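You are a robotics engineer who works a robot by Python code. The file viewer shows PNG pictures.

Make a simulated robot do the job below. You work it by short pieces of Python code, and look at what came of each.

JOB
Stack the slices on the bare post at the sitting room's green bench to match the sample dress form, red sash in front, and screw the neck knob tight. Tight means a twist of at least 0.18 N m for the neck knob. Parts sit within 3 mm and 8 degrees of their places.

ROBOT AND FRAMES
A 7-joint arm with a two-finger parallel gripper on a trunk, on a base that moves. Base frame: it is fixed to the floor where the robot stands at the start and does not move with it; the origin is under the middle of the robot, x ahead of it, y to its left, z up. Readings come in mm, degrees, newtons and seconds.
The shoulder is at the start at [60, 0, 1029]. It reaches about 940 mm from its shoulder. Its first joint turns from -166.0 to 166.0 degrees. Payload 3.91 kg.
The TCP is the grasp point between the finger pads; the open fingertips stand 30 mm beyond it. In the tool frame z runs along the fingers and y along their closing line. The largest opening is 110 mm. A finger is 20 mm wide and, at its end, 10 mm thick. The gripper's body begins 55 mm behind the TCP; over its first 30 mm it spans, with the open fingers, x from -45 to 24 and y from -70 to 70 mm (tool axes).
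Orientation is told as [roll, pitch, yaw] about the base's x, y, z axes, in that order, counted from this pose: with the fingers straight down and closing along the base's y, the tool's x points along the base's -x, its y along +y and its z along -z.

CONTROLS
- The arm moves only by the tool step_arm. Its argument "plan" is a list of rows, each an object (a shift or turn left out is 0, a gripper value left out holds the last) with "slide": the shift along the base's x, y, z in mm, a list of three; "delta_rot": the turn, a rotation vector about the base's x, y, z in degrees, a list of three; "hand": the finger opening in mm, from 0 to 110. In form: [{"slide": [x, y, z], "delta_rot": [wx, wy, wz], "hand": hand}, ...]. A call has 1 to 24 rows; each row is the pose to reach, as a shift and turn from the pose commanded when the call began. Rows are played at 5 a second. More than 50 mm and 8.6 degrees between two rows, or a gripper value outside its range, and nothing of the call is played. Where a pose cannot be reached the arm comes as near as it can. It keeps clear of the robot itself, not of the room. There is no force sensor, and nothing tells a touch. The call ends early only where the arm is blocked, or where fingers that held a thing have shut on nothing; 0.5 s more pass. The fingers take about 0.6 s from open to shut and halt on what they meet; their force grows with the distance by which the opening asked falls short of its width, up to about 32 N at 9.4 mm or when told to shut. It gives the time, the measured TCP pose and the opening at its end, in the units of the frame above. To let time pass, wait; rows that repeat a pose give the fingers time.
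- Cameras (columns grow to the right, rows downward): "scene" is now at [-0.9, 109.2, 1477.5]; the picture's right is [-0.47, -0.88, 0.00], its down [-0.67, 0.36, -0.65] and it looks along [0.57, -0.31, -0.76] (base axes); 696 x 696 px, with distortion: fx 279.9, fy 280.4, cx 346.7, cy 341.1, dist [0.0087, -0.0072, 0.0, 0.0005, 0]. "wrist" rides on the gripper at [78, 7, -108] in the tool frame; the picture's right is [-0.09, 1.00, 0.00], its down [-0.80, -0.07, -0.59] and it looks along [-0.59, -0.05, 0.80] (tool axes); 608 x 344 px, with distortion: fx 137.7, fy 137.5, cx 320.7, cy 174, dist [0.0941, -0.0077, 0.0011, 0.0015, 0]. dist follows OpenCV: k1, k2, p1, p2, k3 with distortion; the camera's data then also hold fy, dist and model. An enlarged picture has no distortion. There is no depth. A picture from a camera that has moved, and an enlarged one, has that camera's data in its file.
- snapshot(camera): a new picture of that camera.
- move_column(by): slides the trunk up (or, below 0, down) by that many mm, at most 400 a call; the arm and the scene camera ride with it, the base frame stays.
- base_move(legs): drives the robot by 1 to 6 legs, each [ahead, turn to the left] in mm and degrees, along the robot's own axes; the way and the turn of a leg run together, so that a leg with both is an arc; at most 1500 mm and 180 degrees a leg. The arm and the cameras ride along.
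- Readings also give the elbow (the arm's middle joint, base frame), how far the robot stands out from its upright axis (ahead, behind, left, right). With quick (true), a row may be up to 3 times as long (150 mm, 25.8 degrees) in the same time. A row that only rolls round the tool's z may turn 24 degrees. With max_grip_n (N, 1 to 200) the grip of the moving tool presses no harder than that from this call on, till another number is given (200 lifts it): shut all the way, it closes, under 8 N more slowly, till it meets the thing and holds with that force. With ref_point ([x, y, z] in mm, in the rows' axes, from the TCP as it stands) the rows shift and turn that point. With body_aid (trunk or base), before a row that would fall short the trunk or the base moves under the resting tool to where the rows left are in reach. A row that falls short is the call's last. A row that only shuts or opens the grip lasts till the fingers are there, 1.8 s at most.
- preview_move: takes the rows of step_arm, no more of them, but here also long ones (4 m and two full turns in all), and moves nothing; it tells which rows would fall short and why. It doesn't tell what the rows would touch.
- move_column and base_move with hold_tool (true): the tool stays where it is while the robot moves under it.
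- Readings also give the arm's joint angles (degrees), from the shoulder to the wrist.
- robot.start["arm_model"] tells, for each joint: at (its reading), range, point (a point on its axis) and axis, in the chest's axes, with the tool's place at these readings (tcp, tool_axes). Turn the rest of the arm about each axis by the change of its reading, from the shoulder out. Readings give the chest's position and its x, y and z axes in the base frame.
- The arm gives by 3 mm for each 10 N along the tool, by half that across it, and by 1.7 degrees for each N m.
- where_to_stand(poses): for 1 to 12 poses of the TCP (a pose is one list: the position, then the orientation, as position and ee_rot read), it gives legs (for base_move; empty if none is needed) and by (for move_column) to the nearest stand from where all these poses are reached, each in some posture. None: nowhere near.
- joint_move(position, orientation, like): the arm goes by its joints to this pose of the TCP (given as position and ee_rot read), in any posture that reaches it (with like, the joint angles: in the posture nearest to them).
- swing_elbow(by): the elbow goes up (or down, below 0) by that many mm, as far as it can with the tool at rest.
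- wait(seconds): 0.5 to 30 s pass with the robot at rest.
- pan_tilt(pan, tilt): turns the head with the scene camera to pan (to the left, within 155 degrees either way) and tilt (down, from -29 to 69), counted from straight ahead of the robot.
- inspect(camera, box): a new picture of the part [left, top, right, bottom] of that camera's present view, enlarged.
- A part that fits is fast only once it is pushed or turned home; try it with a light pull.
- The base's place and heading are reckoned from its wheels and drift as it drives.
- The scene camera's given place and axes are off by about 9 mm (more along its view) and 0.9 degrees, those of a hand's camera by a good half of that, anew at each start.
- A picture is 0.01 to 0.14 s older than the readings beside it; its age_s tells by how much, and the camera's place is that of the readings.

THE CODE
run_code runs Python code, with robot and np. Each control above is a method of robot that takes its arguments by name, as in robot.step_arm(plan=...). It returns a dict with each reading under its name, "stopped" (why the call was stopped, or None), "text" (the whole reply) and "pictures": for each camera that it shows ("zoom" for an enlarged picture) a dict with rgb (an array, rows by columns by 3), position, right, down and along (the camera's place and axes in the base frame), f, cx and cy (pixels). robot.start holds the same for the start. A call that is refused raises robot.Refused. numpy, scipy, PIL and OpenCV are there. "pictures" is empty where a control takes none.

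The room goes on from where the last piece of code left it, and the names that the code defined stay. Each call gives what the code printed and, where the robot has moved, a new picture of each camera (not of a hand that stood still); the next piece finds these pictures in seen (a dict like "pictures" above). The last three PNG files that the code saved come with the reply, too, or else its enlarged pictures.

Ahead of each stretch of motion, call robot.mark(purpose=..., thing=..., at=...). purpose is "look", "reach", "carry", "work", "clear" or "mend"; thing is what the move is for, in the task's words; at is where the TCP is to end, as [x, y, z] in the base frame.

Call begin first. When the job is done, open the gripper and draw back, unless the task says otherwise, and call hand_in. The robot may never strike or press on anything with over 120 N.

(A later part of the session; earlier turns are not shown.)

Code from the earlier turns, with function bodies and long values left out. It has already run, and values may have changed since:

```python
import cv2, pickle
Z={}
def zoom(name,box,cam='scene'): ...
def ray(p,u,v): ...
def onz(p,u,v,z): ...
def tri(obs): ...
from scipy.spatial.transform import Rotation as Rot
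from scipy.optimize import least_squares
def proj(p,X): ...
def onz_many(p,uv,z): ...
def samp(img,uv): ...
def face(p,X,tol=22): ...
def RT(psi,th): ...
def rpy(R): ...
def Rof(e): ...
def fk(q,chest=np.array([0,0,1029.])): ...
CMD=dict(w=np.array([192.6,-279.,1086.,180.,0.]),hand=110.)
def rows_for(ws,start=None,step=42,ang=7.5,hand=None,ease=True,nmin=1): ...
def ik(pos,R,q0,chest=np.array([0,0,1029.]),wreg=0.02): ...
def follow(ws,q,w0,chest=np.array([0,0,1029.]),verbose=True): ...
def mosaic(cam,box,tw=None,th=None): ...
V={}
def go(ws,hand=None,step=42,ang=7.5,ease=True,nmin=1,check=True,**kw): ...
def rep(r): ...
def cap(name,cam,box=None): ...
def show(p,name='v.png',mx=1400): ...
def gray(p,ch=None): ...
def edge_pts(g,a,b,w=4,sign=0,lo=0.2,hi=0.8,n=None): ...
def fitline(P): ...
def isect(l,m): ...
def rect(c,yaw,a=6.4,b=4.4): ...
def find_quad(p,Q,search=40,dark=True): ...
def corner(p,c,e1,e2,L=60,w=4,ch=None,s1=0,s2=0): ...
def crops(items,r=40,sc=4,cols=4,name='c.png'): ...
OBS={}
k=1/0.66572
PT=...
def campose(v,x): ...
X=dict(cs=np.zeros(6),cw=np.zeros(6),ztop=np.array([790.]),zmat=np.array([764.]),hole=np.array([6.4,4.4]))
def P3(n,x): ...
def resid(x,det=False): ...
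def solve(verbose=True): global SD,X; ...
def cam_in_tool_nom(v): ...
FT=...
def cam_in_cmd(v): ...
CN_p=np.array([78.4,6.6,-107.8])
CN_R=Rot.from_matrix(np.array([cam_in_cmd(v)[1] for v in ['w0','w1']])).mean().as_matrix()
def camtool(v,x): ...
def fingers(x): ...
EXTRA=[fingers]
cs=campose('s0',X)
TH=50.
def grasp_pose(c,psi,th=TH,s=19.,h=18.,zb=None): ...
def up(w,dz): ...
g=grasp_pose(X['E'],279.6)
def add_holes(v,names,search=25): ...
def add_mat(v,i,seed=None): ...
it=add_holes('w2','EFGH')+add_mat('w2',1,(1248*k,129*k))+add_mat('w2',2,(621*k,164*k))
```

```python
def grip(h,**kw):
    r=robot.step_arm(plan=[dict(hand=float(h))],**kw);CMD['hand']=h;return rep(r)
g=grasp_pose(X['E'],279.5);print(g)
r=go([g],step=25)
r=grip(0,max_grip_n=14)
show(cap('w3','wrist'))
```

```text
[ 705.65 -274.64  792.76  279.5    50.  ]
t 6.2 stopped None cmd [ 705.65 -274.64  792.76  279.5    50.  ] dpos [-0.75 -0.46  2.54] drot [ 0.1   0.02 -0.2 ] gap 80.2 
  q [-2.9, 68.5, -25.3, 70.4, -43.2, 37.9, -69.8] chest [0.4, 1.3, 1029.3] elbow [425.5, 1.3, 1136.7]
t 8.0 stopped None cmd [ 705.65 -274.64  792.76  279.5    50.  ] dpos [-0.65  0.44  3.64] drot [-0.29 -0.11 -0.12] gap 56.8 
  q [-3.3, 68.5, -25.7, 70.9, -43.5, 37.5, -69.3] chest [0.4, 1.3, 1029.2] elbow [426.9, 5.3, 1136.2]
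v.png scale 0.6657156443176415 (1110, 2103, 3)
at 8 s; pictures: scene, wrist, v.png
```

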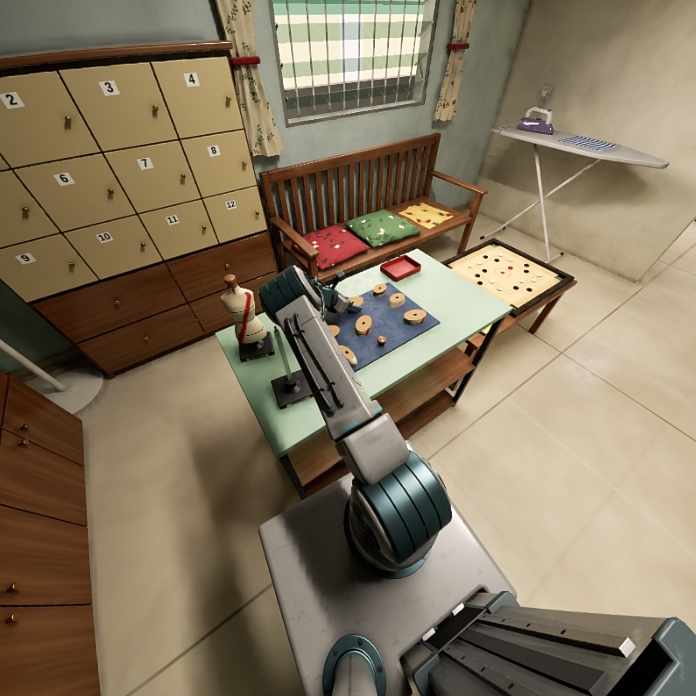

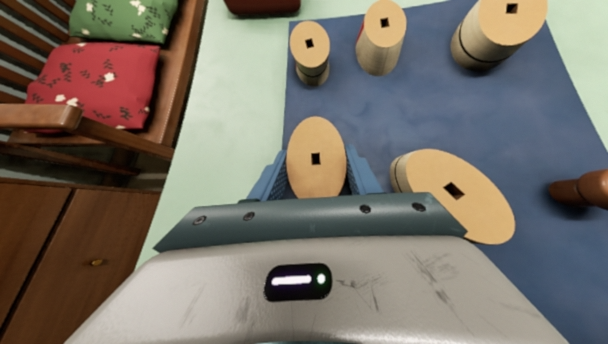

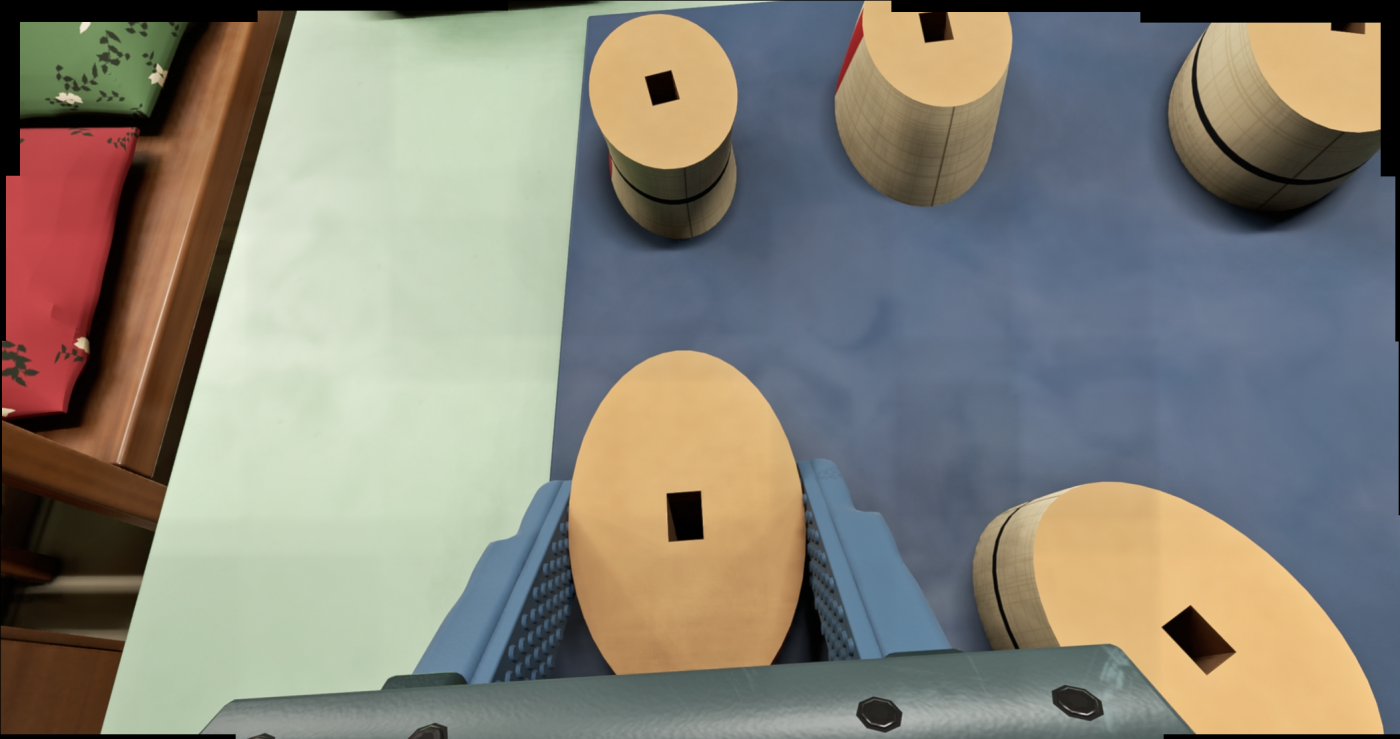

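```python
it=add_holes('w3','DF')+add_mat('w3',2,(588*k,16*k))
print(cam_in_cmd('w3')[0],np.round(cam_in_cmd('w3')[1]*10000).T.ravel())
solve()
def tool_from_view(v):
    c=campose(v,X);t=camtool(v,X)
    Rc=np.c_[c['right'],c['down'],c['along']];Rt=np.c_[t['right'],t['down'],t['along']]
    R=Rc@Rt.T;p=c['position']-R@t['position'];w=V[v]['cmd']
    print(v,'tool - cmd',p-w[:3],Rot.from_matrix(R@RT(*w[3:]).T).as_rotvec(degrees=True),' read - cmd',np.array(V[v]['rd']['position'])-w[:3])
    return p,R
for v in ['w0','w1','w2','w3']: tool_from_view(v)
c=campose('w3',X);Q0=proj(c,rect(P3('E',X),X['E'][3],*X['hole']));Q,sc=find_quad(V['w3'],Q0,search=25)
print(sc,(Q-Q0),onz_many(c,Q,X['ztop'][0]).mean(0))
zoom('x',[320,275,378,333]);show(Z['x']);print(Z['x']['position'],Z['x']['along'])
```

```text
D score 0.95 shift [-3.28  0.21]
F score 0.98 shift [3.83 6.99]
m 2 shift [3.78 0.11]
[  78.77    8.19 -109.37] [ -888.  9961.    -4. -8035.  -719. -5910. -5887.  -521.  8066.]
cost 67.8 n 244
cs [-1.04 -7.76  2.89  0.77 -0.4   0.7 ] +- [2.27 1.69 1.89 0.09 0.12 0.11]
cw [ 4.69  2.51  9.85  0.56 -0.21 -0.07] +- [0.3  0.47 0.56 0.09 0.1  0.1 ]
ztop [789.19] +- [0.8]
zmat [762.78] +- [0.92]
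hole [6.18 4.16] +- [0.03 0.03]
A [ 680.48 -134.26   -0.16   71.41] +- [4.79 1.82 4.87 1.97]
B [ 615.32 -144.76   -0.     91.61] +- [0.65 0.66 0.2  1.83]
C [ 506.45 -154.84    0.4   188.53] +- [0.63 0.69 0.33 1.45]
D [ 593.79 -270.2    -0.04  130.92] +- [0.35 0.6  0.18 0.38]
E [ 707.83 -288.94    0.02   99.41] +- [0.4  0.59 0.19 0.62]
F [ 730.8  -426.12   -0.41  289.17] +- [0.52 0.77 0.24 0.45]
G [ 650.14 -451.47   -0.46  279.68] +- [0.48 0.76 0.24 0.63]
H [ 538.86 -451.83    0.61   80.03] +- [0.49 0.79 0.28 0.58]
m0 [ 442.08 -109.92] +- [0.75 0.88]
m1 [ 484.2  -529.18] +- [0.64 0.98]
m2 [ 773.82 -500.19] +- [0.74 0.97]
m3 [731.71 -80.88] +- [0.96 0.8 ]
t0 [321.98 152.42 751.55] +- [1.12 1.34 1.64]
ew1 [ 0.06  1.62 -0.91 -0.   -0.   -0.1 ] +- [0.41 0.58 0.53 0.08 0.08 0.07]
ew0 [-0.23 -1.    0.1  -0.06  0.11 -0.05] +- [0.5  0.71 0.48 0.08 0.1  0.08]
fing [ 9.59 29.81] +- [0.12 0.61]
ew2 [-0.13 -0.15 -0.01 -0.01  0.03 -0.01] +- [0.38 0.37 0.41 0.08 0.08 0.07]
ew3 [0.28 0.02 0.66 0.05 0.02 0.01] +- [0.38 0.36 0.45 0.09 0.09 0.07]
big: {('w0', 'C'): 1.9, ('s0', 'm0'): 2.5, ('w0', 'm0'): 5.5, ('w0', 't0'): 3.1, ('w3', 'm2'): 2.4, 'cw': 1.6, 'ew1': 3.2, 'ew0': 2.0, 'dz': 3.0, 'fingers': 2.6}
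w0 tool - cmd [-0.26 -2.38 -0.49] [-0.16  0.11 -0.11]  read - cmd [-0.8  0.   0.8]
w1 tool - cmd [ 0.95  0.8  -0.68] [ 0.09  0.07 -0.11]  read - cmd [ 1.   0.6 -0.5]
w2 tool - cmd [-0.2  -0.86 -1.01] [ 0.04  0.19 -0.07]  read - cmd [-0.15 -0.97  0.51]
w3 tool - cmd [-1.04  0.1   2.14] [-0.22 -0.14  0.1 ]  read - cmd [-0.65  0.44  3.64]
0.9854627251625061 [[4.09 0.97]
 [3.72 0.94]
 [3.09 0.8 ]
 [3.29 1.38]] [ 707.24 -288.82  789.19]
v.png scale 1 (696, 696, 3)
[  -1.3  109.5 1477.9] [ 0.57 -0.31 -0.76]
at 8 s; pictures: v.png
```

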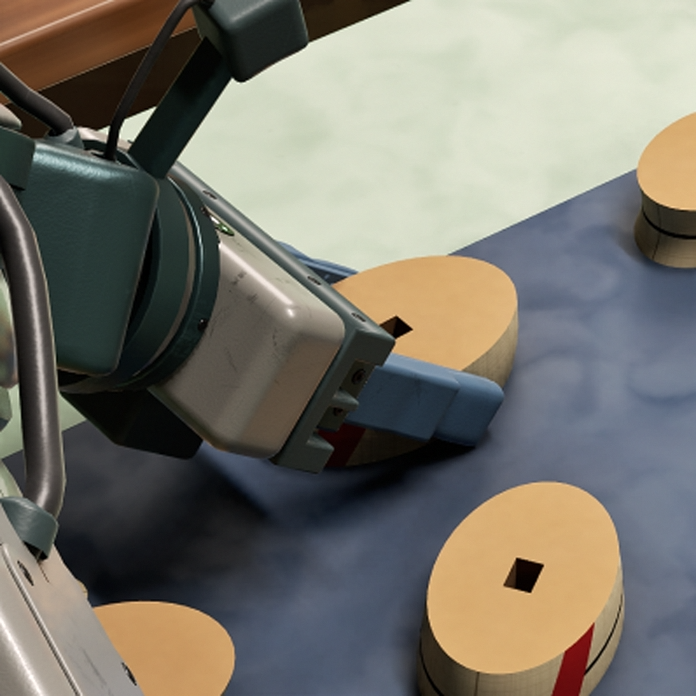

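```python
cap('s3','scene',[215,255,360,420])
def diffshow(a,b,name='v.png'):
    A=V[a];B=V[b];h,w=B['rgb'].shape[:2]
    Aw=cv2.warpAffine(A['rgb'],np.array([[1,0,B['cx']-A['cx']],[0,1,B['cy']-A['cy']]]),(w,h))
    show(np.hstack([B['rgb'],np.clip(128+2*(B['rgb'].astype(int)-Aw),0,255).astype(np.uint8)]),name,1700)
diffshow('s0','s3')
```

```text
v.png scale 0.9792626728110599 (987, 1736, 3)
at 8 s; pictures: v.png
```

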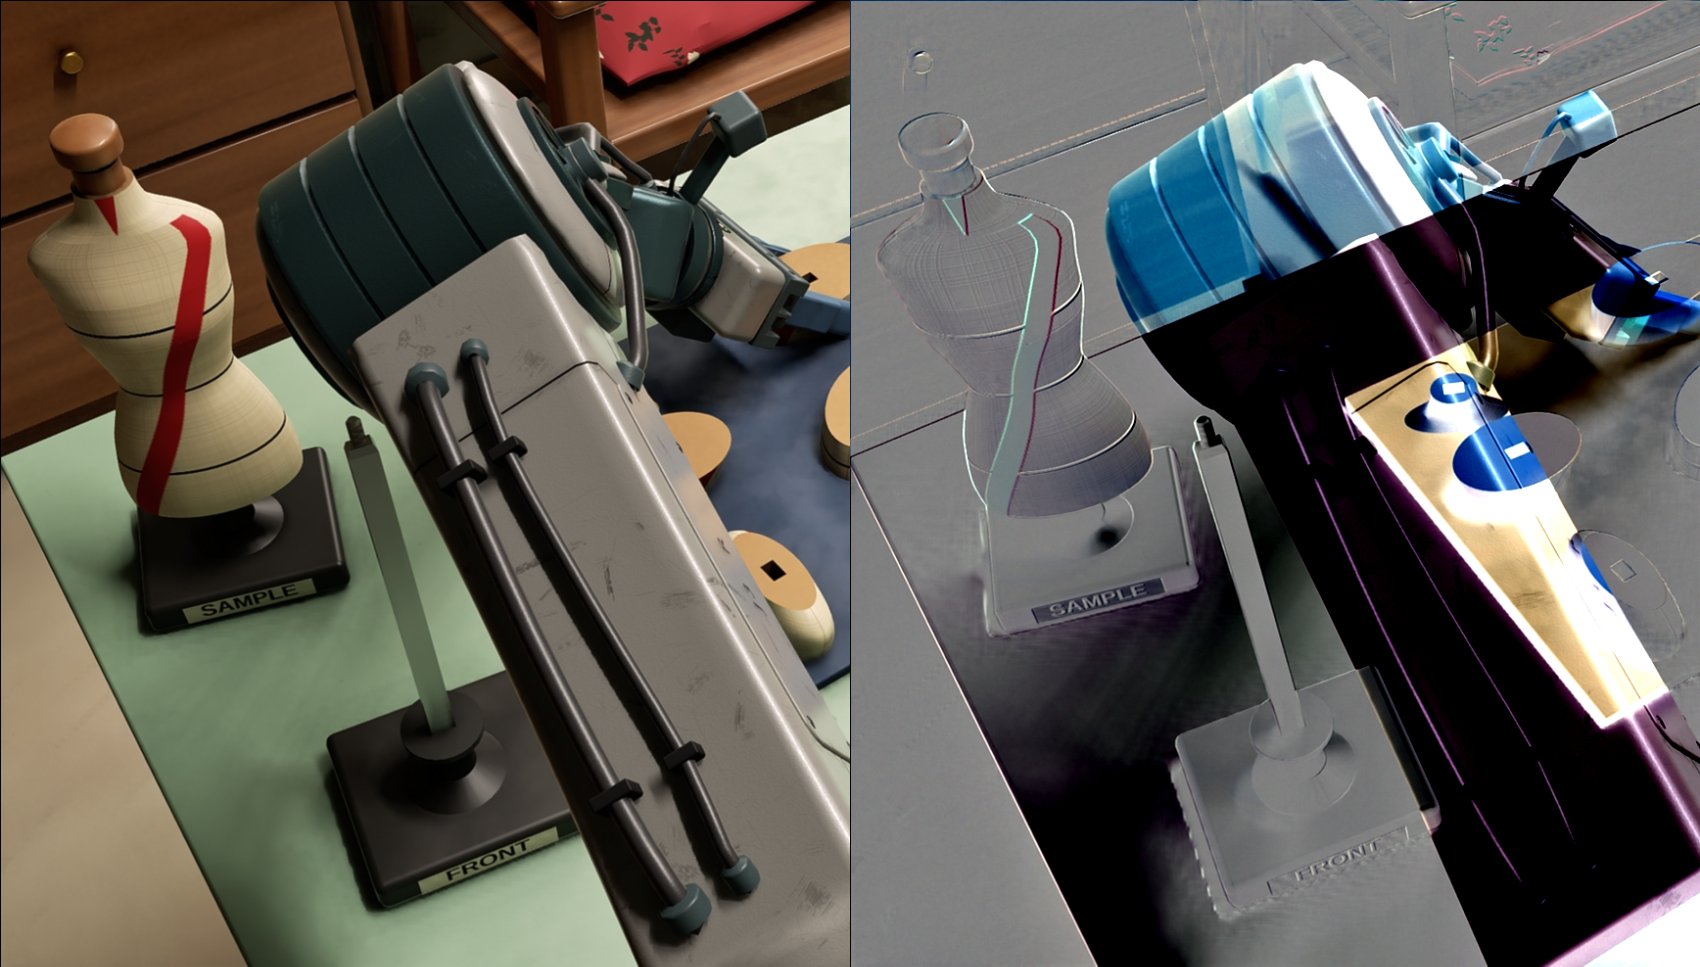

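```python
def ikstep(pos,R,q,chest):
    q=np.array(q,float)
    for it in range(6):
        p,Rq,_=fk(q,chest);e=np.r_[pos-p,Rot.from_matrix(R@Rq.T).as_rotvec(degrees=True)*4]
        if np.linalg.norm(e)<0.05: break
        J=[]
        for i in range(7):
            dq=q.copy();dq[i]+=0.01;p2,R2,_=fk(dq,chest);J.append(np.r_[p2-p,Rot.from_matrix(R2@Rq.T).as_rotvec(degrees=True)*4]/0.01)
        q=q+np.linalg.pinv(np.array(J).T)@e
    return q
POST=np.array([481.,39.,1030.]);SAMP=np.array([688.,87.,1055.])
def segd(P,a,b):
    t=np.clip((P-a)@(b-a)/((b-a)@(b-a)),0,1);return np.linalg.norm(P-a-t[:,None]*(b-a),axis=1).min()
def sim(ws,q=None,w0=None,every=2,**kw):
    q=np.array(CMD['rd']['joint angles']) if q is None else q;ch=np.array(CMD['rd']['chest position'])
    rows,P=rows_for(ws,start=w0,**kw);print('rows',len(rows))
    ob=[np.c_[np.tile(o[:2],(30,1)),np.linspace(770,o[2],30)] for o in (POST,SAMP)]
    for i,w in enumerate(P):
        q=ikstep(w[:3],RT(*w[3:]),q,ch);p,R,pts=fk(q,ch)
        if i%every==0 or i==len(P)-1:
            print(w.round(0),'q',q.round(0),'elb',pts[3].round(0),'fore/hand post',[int(segd(ob[0],pts[3],pts[5])),int(segd(ob[0],pts[5],p))],'samp',[int(segd(ob[1],pts[3],pts[5])),int(segd(ob[1],pts[5],p))])
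    return q
ws=[up(CMD['w'],45),[680,-245,950,277,50],[600,-90,1075,270,50],[553,52,1085,266.3,50]]
sim(ws)
```

```text
rows 14
[ 706. -275.  813.  280.   50.] q [ -3.  66. -25.  72. -43.  38. -71.] elb [ 422.    4. 1151.] fore/hand post [95, 254] samp [190, 206]
[ 698. -266.  894.  279.   50.] q [ -4.  57. -24.  76. -43.  42. -76.] elb [ 397.    8. 1209.] fore/hand post [134, 244] samp [187, 198]
[ 674. -236.  967.  276.   50.] q [ -8.  47. -25.  81. -42.  49. -77.] elb [ 362.   25. 1262.] fore/hand post [164, 222] samp [175, 175]
[ 645. -185. 1025.  274.   50.] q [-14.  39. -25.  85. -41.  57. -76.] elb [ 323.   49. 1302.] fore/hand post [185, 208] samp [163, 163]
[ 614. -121. 1066.  271.   50.] q [-21.  33. -26.  88. -41.  66. -73.] elb [ 286.   71. 1329.] fore/hand post [204, 185] samp [170, 161]
[ 583.  -46. 1080.  269.   50.] q [-29.  30. -25.  90. -39.  75. -67.] elb [ 260.   95. 1341.] fore/hand post [219, 138] samp [188, 147]
[ 559.   32. 1085.  267.   50.] q [-36.  30. -22.  89. -36.  83. -61.] elb [ 246.  119. 1342.] fore/hand post [250, 95] samp [225, 140]
[ 553.   52. 1085.  266.   50.] q [-38.  30. -22.  89. -35.  85. -59.] elb [ 244.  126. 1340.] fore/hand post [260, 91] samp [237, 141]
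at 8 s; pictures: none, as the robot has not moved
```

```python
robot.mark(purpose='carry',thing='bottom slice',at=[482,54,845])
r=go(ws)
show(cap('w4','wrist'))
```

```text
t 11.3 stopped None cmd [ 553.    52.  1085.   266.3   50. ] dpos [-1.4 -0.6  0.7] drot [-0.1  -0.06 -0.02] gap 56.8 
  q [-37.8, 30.2, -21.7, 88.7, -35.3, 85.1, -59.0] chest [0.7, 1.2, 1029.0] elbow [243.2, 124.0, 1339.9]
v.png scale 0.6657156443176415 (1110, 2103, 3)
at 11 s; pictures: scene, wrist, v.png
```

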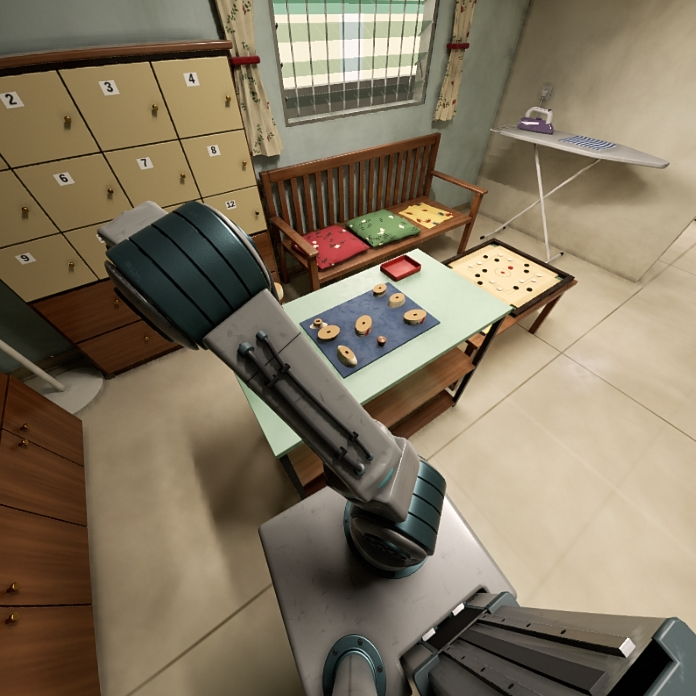

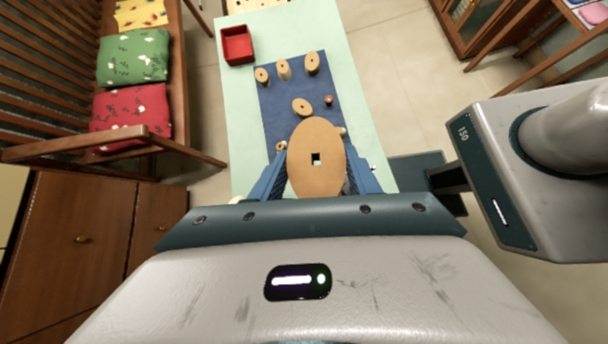

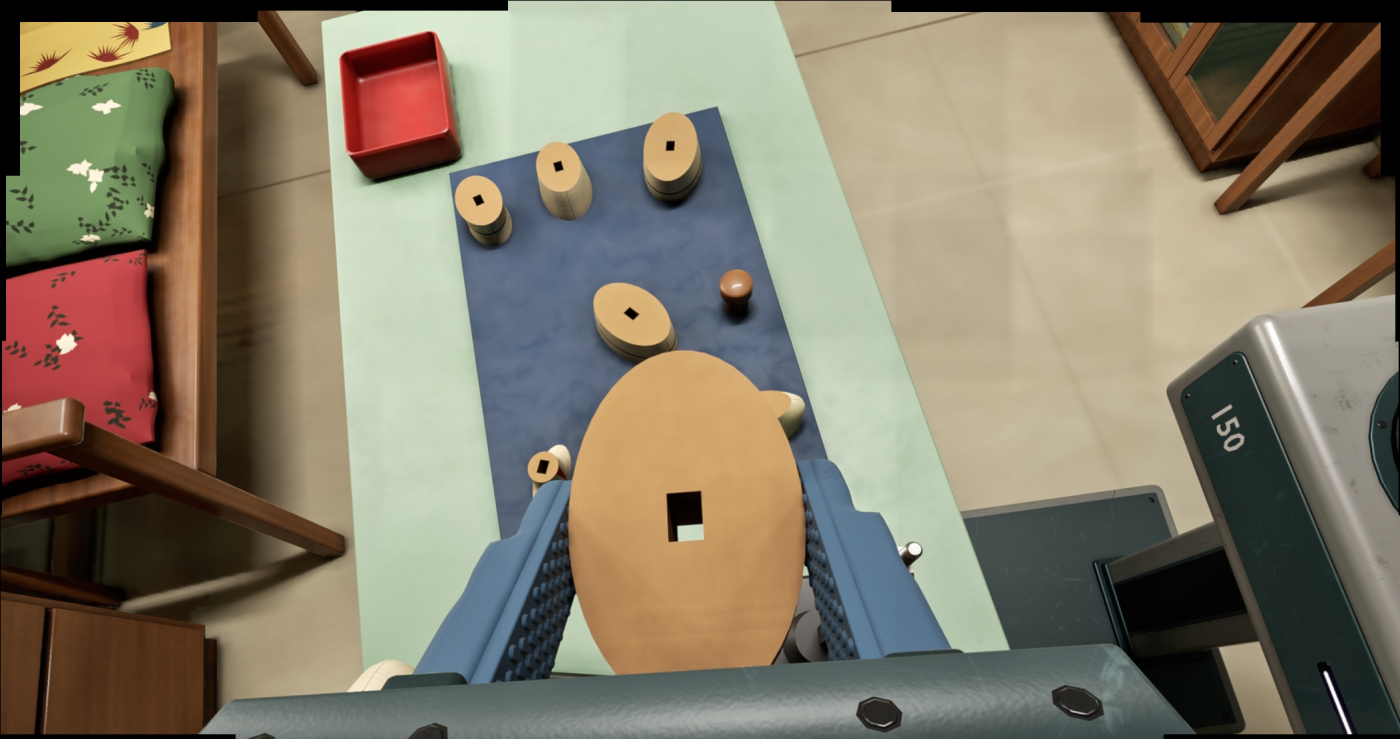

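```python
it=add_holes('w4','ADFGH',search=14)+add_mat('w4',1,(717*k,107*k))+add_mat('w4',2,(449*k,173*k))
crops(it,r=20,sc=4,cols=7,name='c2.png')
crops([('w4',V['w4'],np.array([1373,825])),('s0',V['s0'],np.array([419,490]))],r=35,sc=10,cols=2)
crops([('w4',V['w4'],np.array([1215,930])),('s0',V['s0'],np.array([520,850]))],r=150,sc=3,cols=2,name='v.png')
```

```text
A score 0.89 shift [-5.78 -2.81]
D score 0.93 shift [-4.73 -3.48]
F score 0.93 shift [-4.95 -4.09]
G score 0.92 shift [-4.85 -4.27]
H score 0.92 shift [-5.13 -4.95]
m 1 shift [-4.75 -5.23]
m 2 shift [-4.87 -4.41]
at 11 s; pictures: c2.png, c.png, v.png
```

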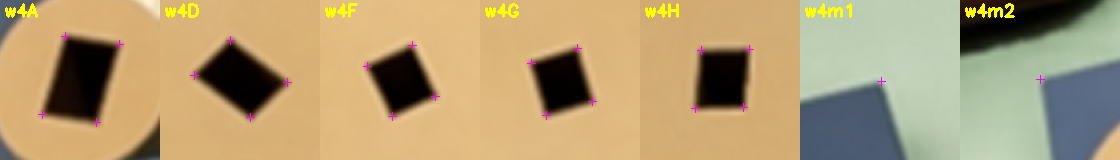

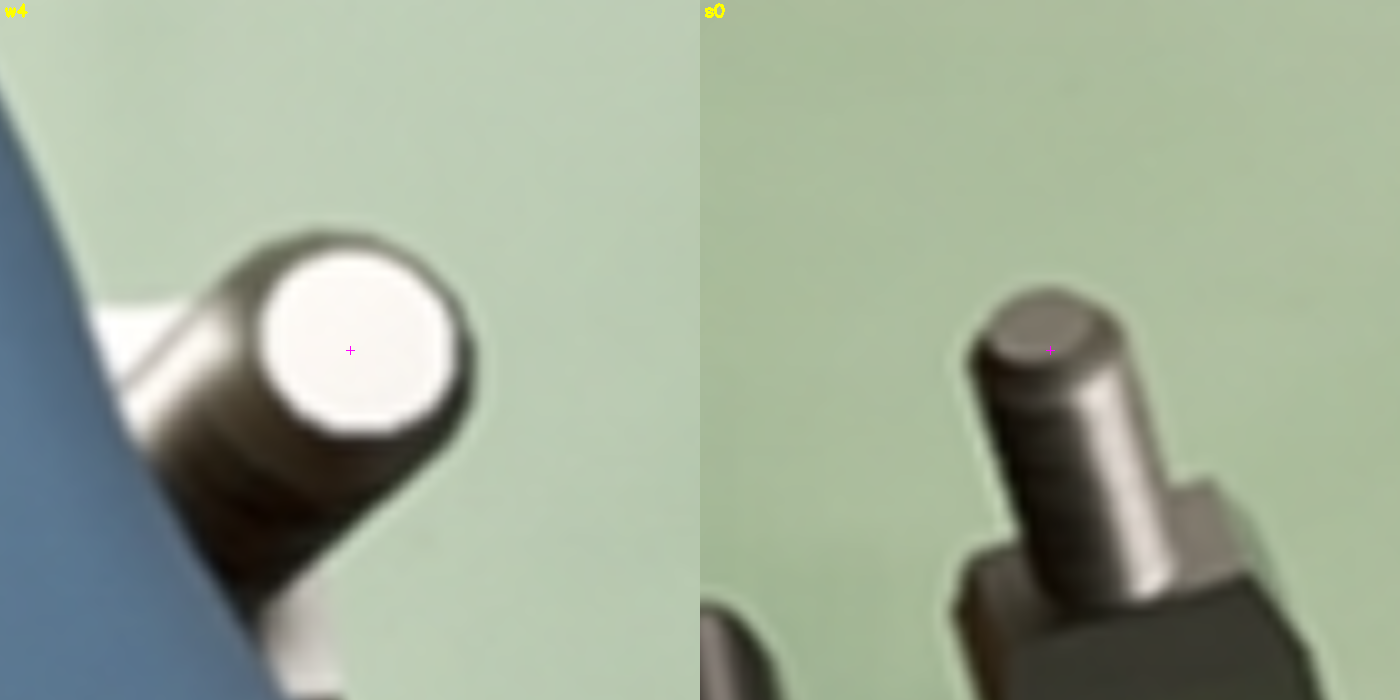

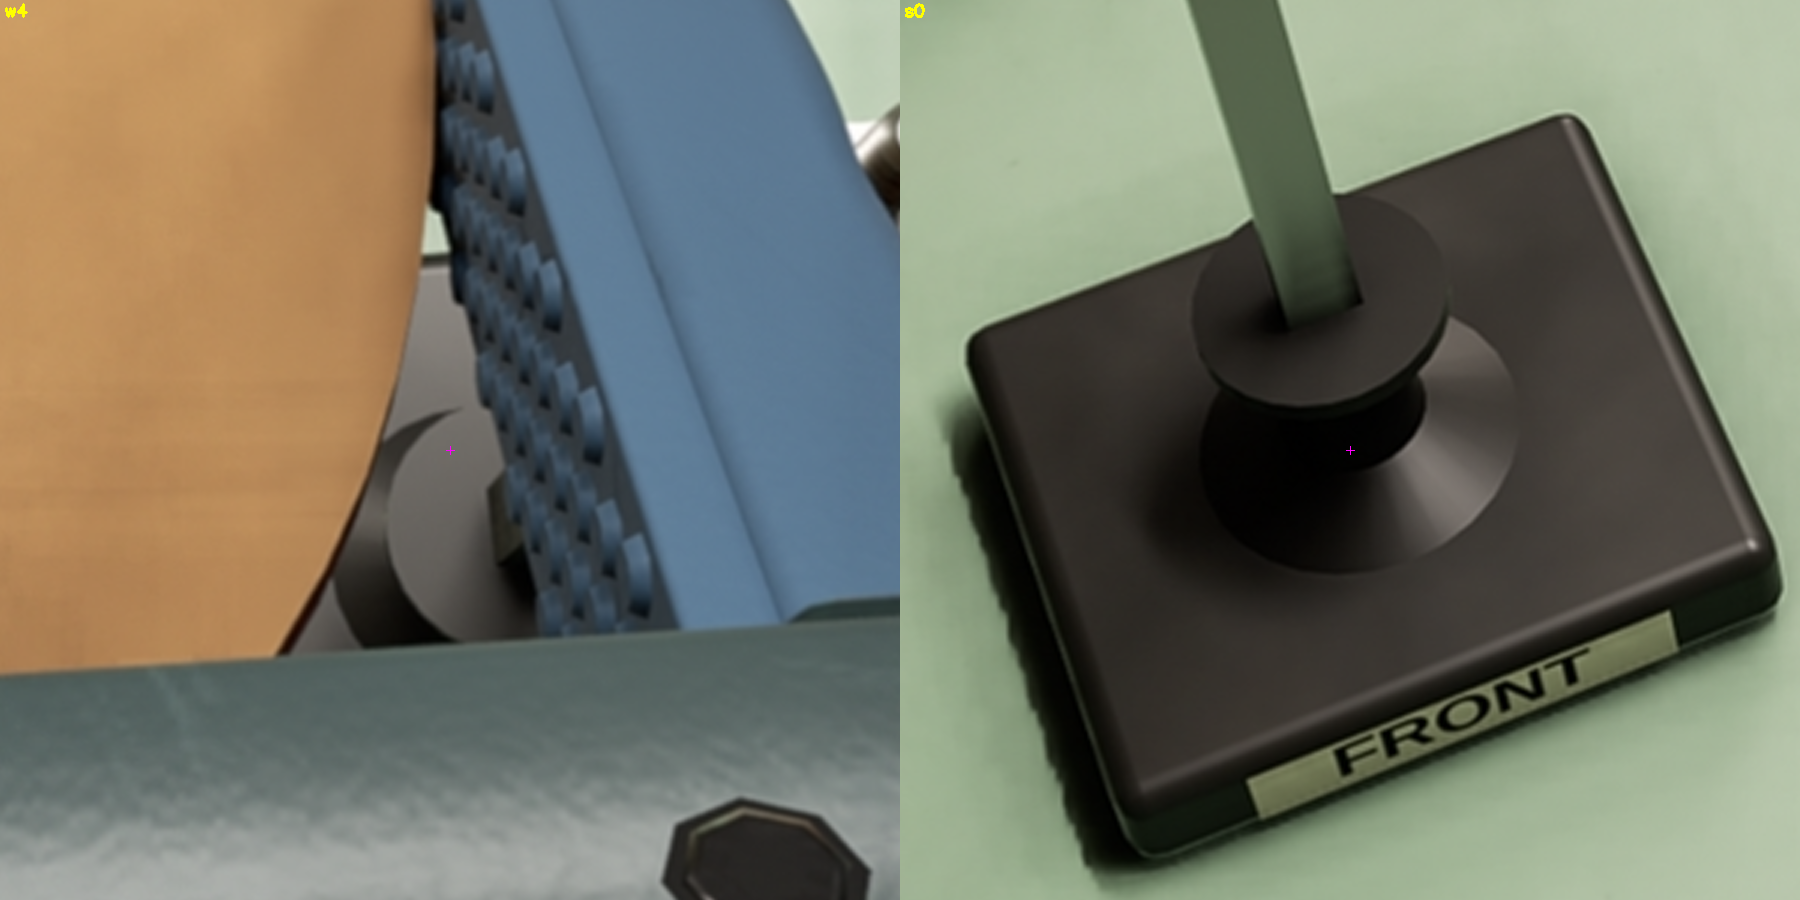

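```python
PT['w4','tip']=(1373.8,824.1);PT['s0','tip']=(418.2,487.9);X['tip']=np.array([481,39,1028.])
for kk in [('s0','t0'),('w0','t0'),('w1','t0')]: PT.pop(kk,None)
X.pop('t0',None)
X['fs']=np.zeros(2)
_cp=campose;_ct=camtool
def campose(v,x):
    c=_cp(v,x);c['f']=c['f']*(1+x['fs'][0 if V[v]['cam']=='scene' else 1]/100);return c
def camtool(v,x):
    c=_ct(v,x);c['f']=c['f']*(1+x['fs'][1]/100);return c
def resid(x,det=False):
    C={v:campose(v,x) for v in set(a for a,b in OBS)|set(a for a,b in PT)};out={}
    for (v,n),Q in OBS.items(): out[v,n]=(proj(C[v],rect(P3(n,x),x[n][3],*x['hole']))-Q).ravel()/0.6
    for (v,n),q in PT.items(): out[v,n]=(proj(C[v],P3(n,x))[0]-q)/(0.5 if n=='tip' else 1.0)
    out['cs']=x['cs']/[6,6,10,.6,.6,.6];out['cw']=x['cw']/[3.5,3.5,6,.35,.35,.35];out['fs']=x['fs']/0.4
    for kk in x:
        if kk[0]=='e' and kk[1:] in V: out[kk]=x[kk]/[.7,.7,.7,.15,.15,.15]
    out['dz']=np.array([x[n][2]/(0.2 if n!='A' else 5) for n in 'ABCDEFGH'])
    m=[x['m%d'%i] for i in range(4)]
    out['matrect']=np.r_[m[0]+m[2]-m[1]-m[3],np.linalg.norm(m[0]-m[2])-np.linalg.norm(m[1]-m[3])]/0.2
    for f in EXTRA: out[f.__name__]=f(x)
    return out if det else np.concatenate(list(out.values()))
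X['zcol']=np.array([810.])
def collar(x): return (proj(campose('s0',x),np.r_[x['tip'][:2],x['zcol']])[0]-(510.3,799.7))/0.7
EXTRA=[fingers,collar]
solve()
for v in ['w0','w1','w2','w3','w4']: tool_from_view(v)
cs=campose('s0',X);g0=gray(V['s0'],1)
cv=lambda u,v:np.array([520+(u-1350)/3,850+(v-450)/3])
for nm,a,b in [('far1',(995,322),(1220,240)),('far2',(1360,188),(1555,116)),('right',(1592,138),(1770,545)),('label top',(1255,775),(1665,613)),('label bot',(1262,818),(1672,652))]:
    P=onz_many(cs,edge_pts(g0,cv(*a),cv(*b),w=3,lo=0,hi=1),772)
    if nm=='far1': P1=P
    if nm=='far2': P=np.vstack([P1,P])
    l=fitline(P[:,:2]);print(nm,np.degrees(np.arctan2(l[1],l[0]))%90)
```

```text
cost 58.7 n 296
cs [ 0.9  -9.2   4.65  0.72 -0.49  0.7 ] +- [1.94 1.69 3.77 0.09 0.1  0.1 ]
cw [ 4.79  2.37  9.1   0.52 -0.24 -0.07] +- [0.33 0.48 0.77 0.1  0.11 0.1 ]
ztop [789.24] +- [0.84]
zmat [762.91] +- [0.99]
hole [6.15 4.13] +- [0.03 0.03]
A [ 681.8  -135.46   -1.34   71.52] +- [0.67 0.72 0.75 1.09]
B [ 615.62 -145.59    0.     91.62] +- [0.65 0.66 0.2  1.57]
C [ 507.17 -156.12    0.17  188.49] +- [0.68 0.68 0.22 1.1 ]
D [ 594.11 -270.57   -0.06  130.92] +- [0.44 0.66 0.18 0.33]
E [ 707.75 -289.23    0.07   99.43] +- [0.51 0.68 0.19 0.54]
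F [ 730.68 -425.97   -0.27  289.16] +- [0.64 0.92 0.2  0.38]
G [ 650.29 -451.35   -0.44  279.71] +- [0.59 0.94 0.22 0.52]
H [ 539.36 -451.7     0.78   80.01] +- [0.61 0.96 0.29 0.49]
m0 [ 442.76 -110.98] +- [0.94 0.9 ]
m1 [ 484.9  -528.91] +- [0.79 1.22]
m2 [ 773.61 -499.84] +- [0.88 1.2 ]
m3 [731.49 -81.88] +- [1.07 0.91]
ew1 [ 0.45  0.9  -0.31  0.06  0.05 -0.06] +- [0.54 0.59 0.56 0.12 0.1  0.08]
ew0 [ 0.3  -0.74 -0.43 -0.16  0.05 -0.16] +- [0.67 0.76 0.7  0.12 0.12 0.11]
fing [ 9.59 29.88] +- [0.12 0.63]
ew2 [-0.19 -0.36 -0.07 -0.09  0.05  0.  ] +- [0.5  0.48 0.52 0.12 0.1  0.09]
ew3 [ 0.33 -0.39  0.45 -0.02 -0.08 -0.01] +- [0.49 0.46 0.55 0.12 0.13 0.09]
tip [ 480.66   39.7  1027.27] +- [0.81 0.82 1.06]
fs [0.06 0.56] +- [0.32 0.34]
zcol [817.03] +- [1.29]
ew4 [-1.27  0.77  0.32  0.08  0.04 -0.11] +- [0.81 0.65 0.67 0.1  0.1  0.08]
big: {('s0', 'm0'): 1.7, ('w0', 'm0'): 5.4, ('w1', 'm2'): 1.5, ('w3', 'm2'): 1.9, 'cs': 1.5, 'cw': 1.5, 'ew4': 1.8, 'dz': 3.9, 'fingers': 2.6}
w0 tool - cmd [ 0.28 -2.12 -1.03] [-0.27  0.06 -0.21]  read - cmd [-0.8  0.   0.8]
w1 tool - cmd [ 1.35  0.08 -0.09] [ 0.16  0.13 -0.08]  read - cmd [ 1.   0.6 -0.5]
w2 tool - cmd [-0.25 -1.07 -1.07] [-0.04  0.21 -0.06]  read - cmd [-0.15 -0.97  0.51]
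w3 tool - cmd [-0.98 -0.31  1.93] [-0.29 -0.24  0.08]  read - cmd [-0.65  0.44  3.64]
w4 tool - cmd [-1.8  -0.59 -0.92] [-0.11 -0.06 -0.06]  read - cmd [-1.4 -0.6  0.7]
far1 86.4130395876827
far2 86.44430183577845
right 86.44561195751044
label top 86.41452907813364
label bot 86.43426119911585
at 11 s; pictures: none, as the robot has not moved
```

```python
PT.pop(('w0','m0'),None)
_res=resid
def resid(x,det=False):
    out=_res(x,True);out['dz']=np.array([x[n][2]/2 for n in 'ABCDEFGH'])
    return out if det else np.concatenate(list(out.values()))
solve()
for v in ['w0','w1','w2','w3','w4']: tool_from_view(v)
print({n:round(P3(n,X)[2]-X['zmat'][0],2) for n in 'EDGFBHCA'})
def camlevel(v,th=None):
    """camera in the 'level hand frame': origin TCP, x along psi, z up (at nominal lean)"""
    t=camtool(v,X);R=RT(0,V[v]['cmd'][4] if th is None else th)
    return dict(t,position=R@t['position'],right=R@t['right'],down=R@t['down'],along=R@t['along'])
def ell_fit(c,ctr,a,b,yaw=0,rng=(-125,125),w=14):
    g=cv2.GaussianBlur(c['rgb'].astype(np.float32),(0,0),0.8);g=g[...,0]-g[...,2]
    x=np.array([ctr[0],ctr[1],a,b,yaw],float)
    for it,ww in enumerate([w,6,4]):
        t=np.radians(np.arange(rng[0],rng[1],4.));y=np.radians(x[4])
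        P=np.c_[x[0]+x[2]*np.cos(t)*np.cos(y)-x[3]*np.sin(t)*np.sin(y),x[1]+x[2]*np.cos(t)*np.sin(y)+x[3]*np.sin(t)*np.cos(y),0*t+ctr[2]]
        U=proj(c,P);c0=proj(c,ctr)[0];E=[]
        for i in range(len(U)-1):
            d=U[i+1]-U[i];sg=-np.sign(np.array([d[1],-d[0]])@(U[i]-c0));E.append(edge_pts(g,U[i],U[i+1],w=ww,sign=sg,n=2))
        E=np.vstack(E);W=onz_many(c,E,ctr[2])
        def f(x):
            y=np.radians(x[4]);d=W[:,:2]-x[:2];u=d@[np.cos(y),np.sin(y)];v=d@[-np.sin(y),np.cos(y)];rho=np.hypot(u/x[2],v/x[3])
            return np.r_[(1-1/rho)*np.hypot(u,v),(x[:2]-ctr[:2])*2]
        s=least_squares(f,x,loss='cauchy',f_scale=0.15);x=s.x
    return x,float(np.median(np.abs(s.fun)))
p3,R3=tool_from_view('w3');ztopE=P3('E',X)[2]-p3[2];print('top rel TCP',ztopE)
for v in ['w3','w4']:
    c=camlevel(v);Q,sc=find_quad(V[v],proj(c,rect([14.5,0,ztopE],0,*X['hole'])),search=25);W=onz_many(c,Q,ztopE)
    print(v,sc,W.mean(0),W[:,:2].ravel(),ell_fit(c,W.mean(0),46,28.3))
Qb=proj(c,rect(W.mean(0)-[0,0,26],0,*X['hole']))
crops([('w4',V['w4'],np.vstack([Q,Qb]))],r=70,sc=6,cols=1);print(np.vstack([Q,Qb]).mean(0).round())
```

```text
cost 33.5 n 294
cs [  1.09 -10.66   5.08   0.65  -0.51   0.66] +- [1.89 1.73 3.78 0.1  0.1  0.1 ]
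cw [ 4.32  2.2   9.5   0.44 -0.08 -0.07] +- [0.34 0.48 0.74 0.1  0.11 0.1 ]
ztop [789.82] +- [1.17]
zmat [764.08] +- [1.02]
hole [6.14 4.13] +- [0.03 0.02]
A [ 681.84 -135.34   -1.86   71.54] +- [0.63 0.69 1.08 1.09]
B [ 615.3  -145.38    0.01   91.65] +- [1.99 1.   1.99 1.57]
C [ 504.08 -154.6     4.3   188.59] +- [1.25 0.83 1.72 1.06]
D [ 594.1  -270.38   -0.42  130.92] +- [0.43 0.64 0.87 0.33]
E [ 707.72 -288.84   -0.25   99.39] +- [0.51 0.67 0.91 0.54]
F [ 730.57 -425.69   -0.82  289.17] +- [0.63 0.92 0.87 0.38]
G [ 650.11 -450.96   -0.79  279.72] +- [0.58 0.92 0.86 0.52]
H [ 539.27 -450.95    1.03   80.02] +- [0.59 0.94 0.88 0.49]
m0 [ 442.44 -110.2 ] +- [0.94 0.84]
m1 [ 484.92 -527.5 ] +- [0.77 1.23]
m2 [ 772.8  -498.19] +- [0.89 1.25]
m3 [730.31 -80.93] +- [1.12 0.89]
ew1 [ 0.51  0.48 -0.5   0.08  0.05 -0.07] +- [0.53 0.55 0.59 0.11 0.1  0.08]
ew0 [ 0.03 -0.45 -0.19 -0.13  0.03 -0.07] +- [0.66 0.71 0.68 0.12 0.12 0.11]
fing [ 9.6  29.84] +- [0.12 0.63]
ew2 [-0.09 -0.12  0.13 -0.04  0.06 -0.01] +- [0.5  0.46 0.52 0.12 0.1  0.1 ]
ew3 [ 0.17 -0.24  0.3  -0.09 -0.1   0.01] +- [0.49 0.46 0.53 0.12 0.14 0.09]
tip [ 481.13   39.46 1027.4 ] +- [0.73 0.79 1.07]
fs [0.04 0.21] +- [0.32 0.32]
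zcol [816.82] +- [1.25]
ew4 [-0.75  0.41  0.18  0.07  0.02 -0.09] +- [0.7  0.62 0.65 0.1  0.1  0.08]
big: {'cs': 1.8, 'cw': 1.6, 'dz': 2.1, 'fingers': 2.5}
w0 tool - cmd [ 0.01 -1.83 -0.78] [-0.24  0.04 -0.13]  read - cmd [-0.8  0.   0.8]
w1 tool - cmd [ 1.4  -0.34 -0.28] [ 0.17  0.13 -0.08]  read - cmd [ 1.   0.6 -0.5]
w2 tool - cmd [-0.15 -0.83 -0.87] [ 0.01  0.22 -0.08]  read - cmd [-0.15 -0.97  0.51]
w3 tool - cmd [-1.14 -0.16  1.78] [-0.36 -0.26  0.1 ]  read - cmd [-0.65  0.44  3.64]
w4 tool - cmd [-1.29 -0.95 -1.05] [-0.12 -0.09 -0.04]  read - cmd [-1.4 -0.6  0.7]
{'E': np.float64(25.5), 'D': np.float64(25.32), 'G': np.float64(24.95), 'F': np.float64(24.92), 'B': np.float64(25.75), 'H': np.float64(26.77), 'C': np.float64(30.04), 'A': np.float64(23.88)}
w3 tool - cmd [-1.14 -0.16  1.78] [-0.36 -0.26  0.1 ]  read - cmd [-0.65  0.44  3.64]
top rel TCP -4.9623744925449955
w3 0.9847697615623474 [14.25  0.19 -4.96] [20.42  4.36  8.08  4.4   8.12 -3.99 20.38 -4.  ] (array([14.07,  0.18, 45.8 , 28.48, -0.13]), 0.02089732661601334)
w4 0.8346837759017944 [13.97  0.21 -4.96] [20.36  4.34  7.78  4.41  7.38 -3.82 20.35 -4.1 ] (array([14.14,  0.18, 45.78, 28.46, -0.1 ]), 0.02869956063201954)
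[1035.  800.]
at 11 s; pictures: c.png
```

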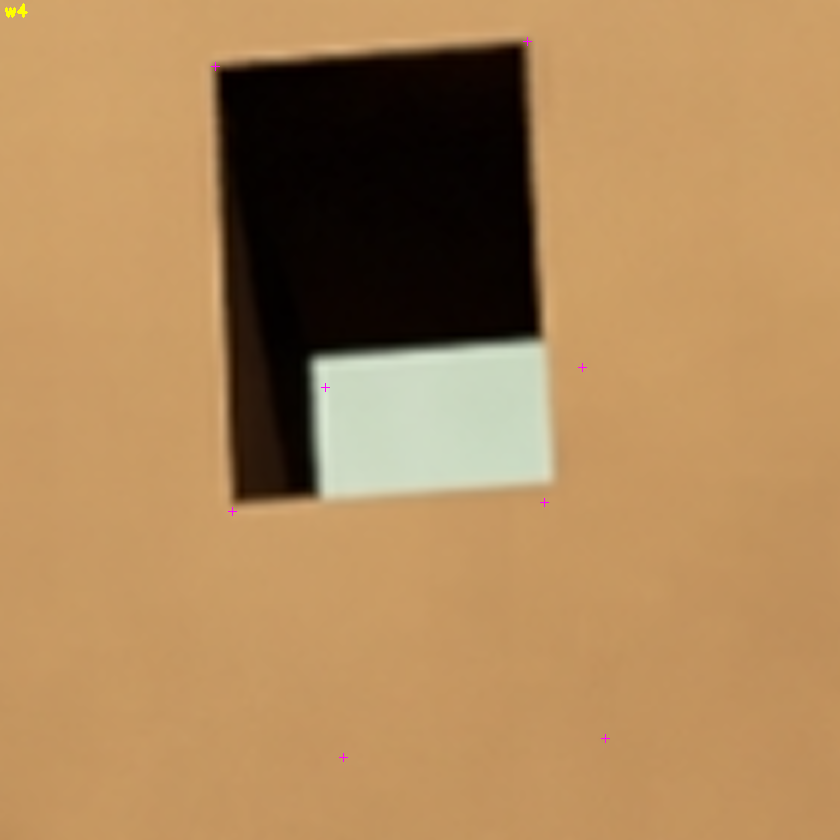

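```python
def Rz(a): return Rot.from_euler('z',a,degrees=True).as_matrix()
def post_pose(hole,psi,zbot,off,th=TH):
    """hole=(ahead,left,bottom z rel TCP); off = true minus commanded"""
    return np.r_[np.r_[X['tip'][:2],zbot]-Rz(psi)@np.array(hole)-off,psi,th]
def locate(v,names,mats=(1,2),search=14):
    it=add_holes(v,names,search=search)
    c=campose(v,X);sh=np.mean([(OBS[v,n]-proj(c,rect(P3(n,X),X[n][3],*X['hole']))).mean(0) for n in names],0) if names else 0
    for i in mats: it+=add_mat(v,i,proj(c,P3('m%d'%i,X))[0]+sh)
    solve(False);return tool_from_view(v)
hE=(14.2,0.2,-30.5)
w=post_pose(hE,266.55,X['tip'][2]+3,np.array([-1.29,-0.95,-1.05]));print(w)
r=go([up(w,14)+[18,0,0,0,0],w],step=25)
show(cap('w5','wrist',[230,35,420,205]));locate('w5','DFGH');print(X['tip'])
```

```text
[ 483.07   54.6  1061.95  266.55   50.  ]
t 12.8 stopped None cmd [ 483.07   54.6  1061.95  266.55   50.  ] dpos [0.43 0.4  0.15] drot [-0.1  -0.06 -0.17] gap 56.8 
  q [-42.5, 23.0, -20.8, 104.0, -36.5, 81.8, -50.2] chest [0.8, 1.3, 1029.0] elbow [204.2, 111.3, 1365.0]
v.png scale 1 (975, 1110, 3)
D score 0.94 shift [1.32 4.33]
F score 0.92 shift [0.85 4.32]
G score 0.92 shift [0.61 4.18]
H score 0.92 shift [0.14 3.86]
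m 1 shift [0.23 3.07]
m 2 shift [2.3  3.54]
cost 43.2 n 336
big: {'cs': 1.6, 'cw': 1.6, 'dz': 2.0, 'fingers': 2.5}
w5 tool - cmd [-0.63 -0.34 -0.74] [-0.16 -0.22 -0.19]  read - cmd [0.43 0.4  0.15]
[ 480.9    39.91 1026.91]
at 13 s; pictures: scene, wrist, v.png
```

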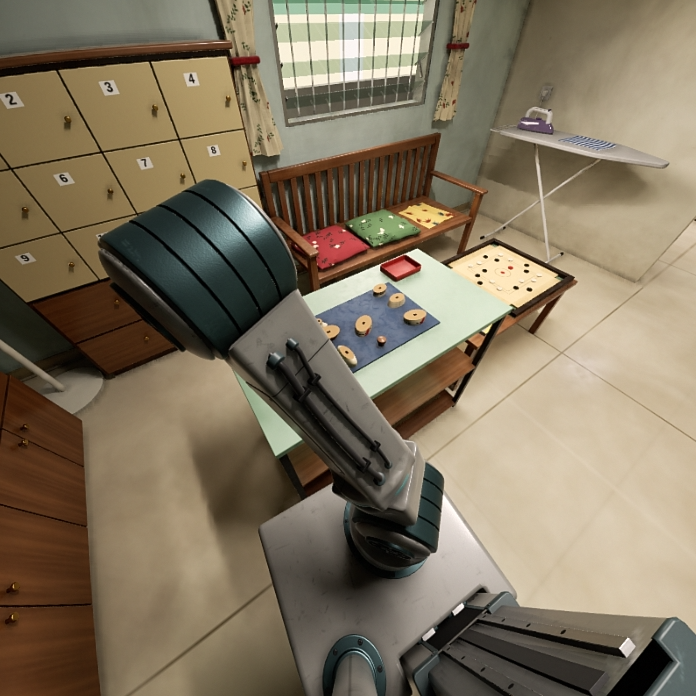

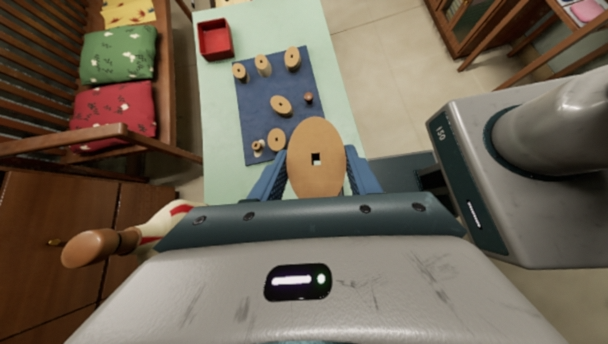

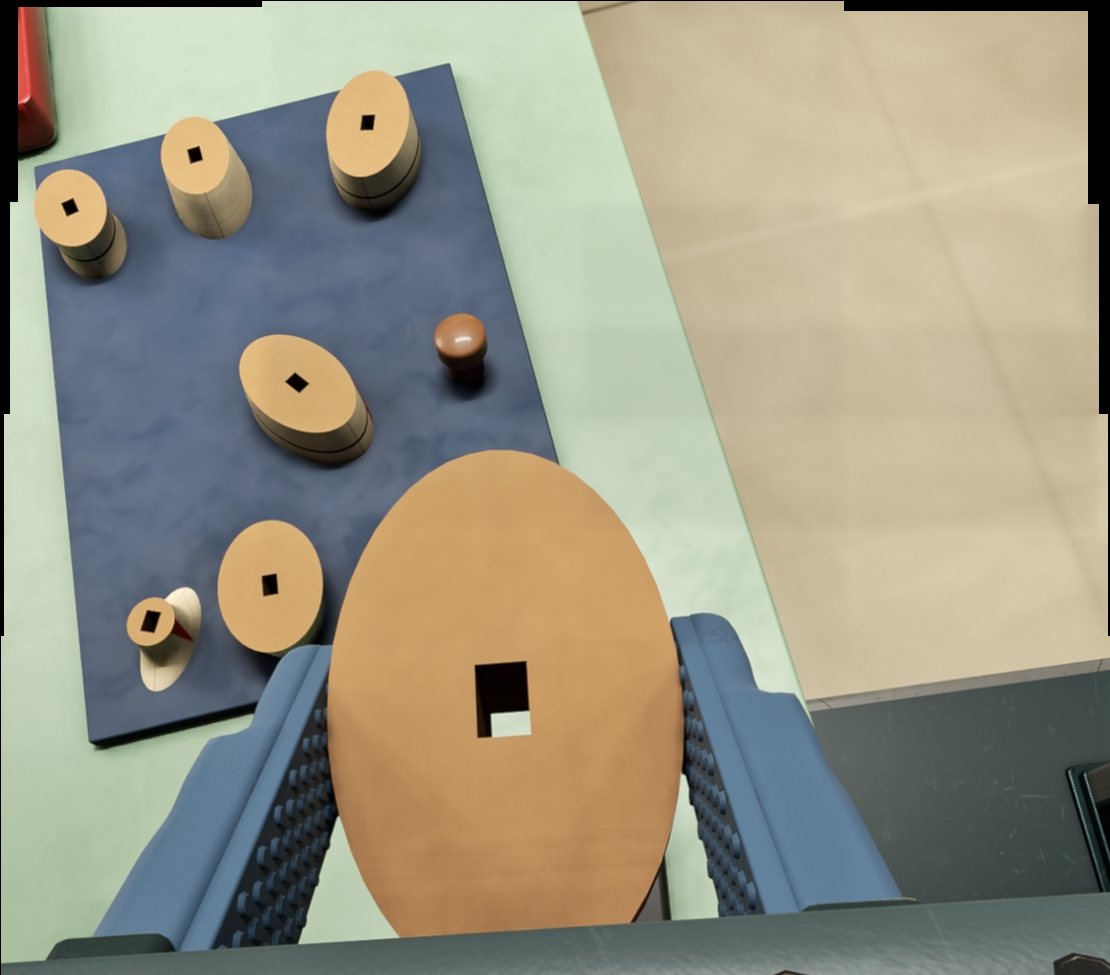

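```python
it=add_holes('w5','AB',search=14);PT['w5','m3']=(89.5,741.5);it.append(('m3',V['w5'],np.array(PT['w5','m3'])))
solve(False)
def hole_err(v,h):
    p,R=tool_from_view(v);Rl=R@RT(0,V[v]['cmd'][4]).T;H=p+Rl@np.array(h)
    print('hole bottom - tip',H-X['tip'],'yaw',np.degrees(np.arctan2(Rl[1,0],Rl[0,0]))%360);return H-X['tip']
e=hole_err('w5',hE);print(X['tip'],{n:round(float(P3(n,X)[2]-X['zmat'][0]),2) for n in 'EDGFBHCA'})
crops(it,r=20,sc=6,cols=3)
sim([up(CMD['w'],-214)],every=3)
```

```text
A score 0.87 shift [0.69 0.56]
B score 0.94 shift [0.32 0.58]
cost 46.3 n 354
big: {('w3', 'D'): 1.5, 'cs': 1.6, 'cw': 1.6, 'ew4': 1.6, 'dz': 2.3, 'fingers': 2.5}
w5 tool - cmd [-0.48 -0.52 -0.45] [-0.13 -0.24 -0.2 ]  read - cmd [0.43 0.4  0.15]
hole bottom - tip [ 1.24 -0.09  4.45] yaw 266.3449750194419
[ 480.77   39.91 1026.58] {'E': 24.96, 'D': 24.75, 'G': 24.76, 'F': 24.75, 'B': 24.76, 'H': 26.62, 'C': 29.87, 'A': 22.82}
rows 7
[ 483.   55. 1044.  267.   50.] q [-42.  24. -21. 106. -36.  79. -49.] elb [ 208.  118. 1361.] fore/hand post [226, 21] samp [261, 203]
[483.  55. 937. 267.  50.] q [-41.  35. -20. 110. -36.  67. -41.] elb [ 254.  154. 1321.] fore/hand post [176, 16] samp [232, 202]
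[483.  55. 848. 267.  50.] q [-41.  46. -19. 110. -35.  58. -35.] elb [ 294.  185. 1269.] fore/hand post [169, 15] samp [231, 202]
at 13 s; pictures: c.png
```

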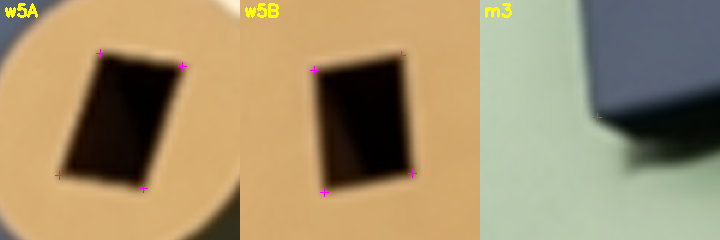

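```python
w=CMD['w']+[-1.0,0,0,0.08,0]
r=go([up(w,-3),up(w,-15.5)],step=6)
cap('w6','wrist',[230,30,420,205]);locate('w6','ABDFGH');e=hole_err('w6',hE)
crops([('w6',V['w6'],proj(campose('w6',X),X['tip']))],r=70,sc=6,cols=1)
```

```text
t 14.0 stopped None cmd [ 482.07   54.6  1046.45  266.63   50.  ] dpos [-0.07  1.4   0.45] drot [-0.   -0.06  0.15] gap 56.8 
  q [-42.4, 23.8, -20.4, 105.5, -36.6, 79.8, -48.9] chest [0.6, 1.1, 1029.0] elbow [204.8, 115.6, 1361.3]
A score 0.89 shift [1.34 1.36]
B score 0.94 shift [1.33 1.13]
D score 0.94 shift [1.11 1.05]
F score 0.93 shift [0.6  0.98]
G score 0.93 shift [0.62 0.86]
H score 0.91 shift [0.52 0.73]
m 1 shift [0.85 0.25]
m 2 shift [-4.    1.78]
cost 58.8 n 412
big: {('w3', 'D'): 1.7, ('w6', 'm2'): 4.2, 'cs': 1.5, 'cw': 1.7, 'ew4': 2.0, 'dz': 2.2, 'fingers': 2.5}
w6 tool - cmd [-1.14  0.23 -0.11] [-0.13 -0.1   0.19]  read - cmd [-0.07  1.4   0.45]
w6 tool - cmd [-1.14  0.23 -0.11] [-0.13 -0.1   0.19]  read - cmd [-0.07  1.4   0.45]
hole bottom - tip [ -0.13   0.49 -10.51] yaw 266.8231608339055
at 14 s; pictures: scene, wrist, c.png
```

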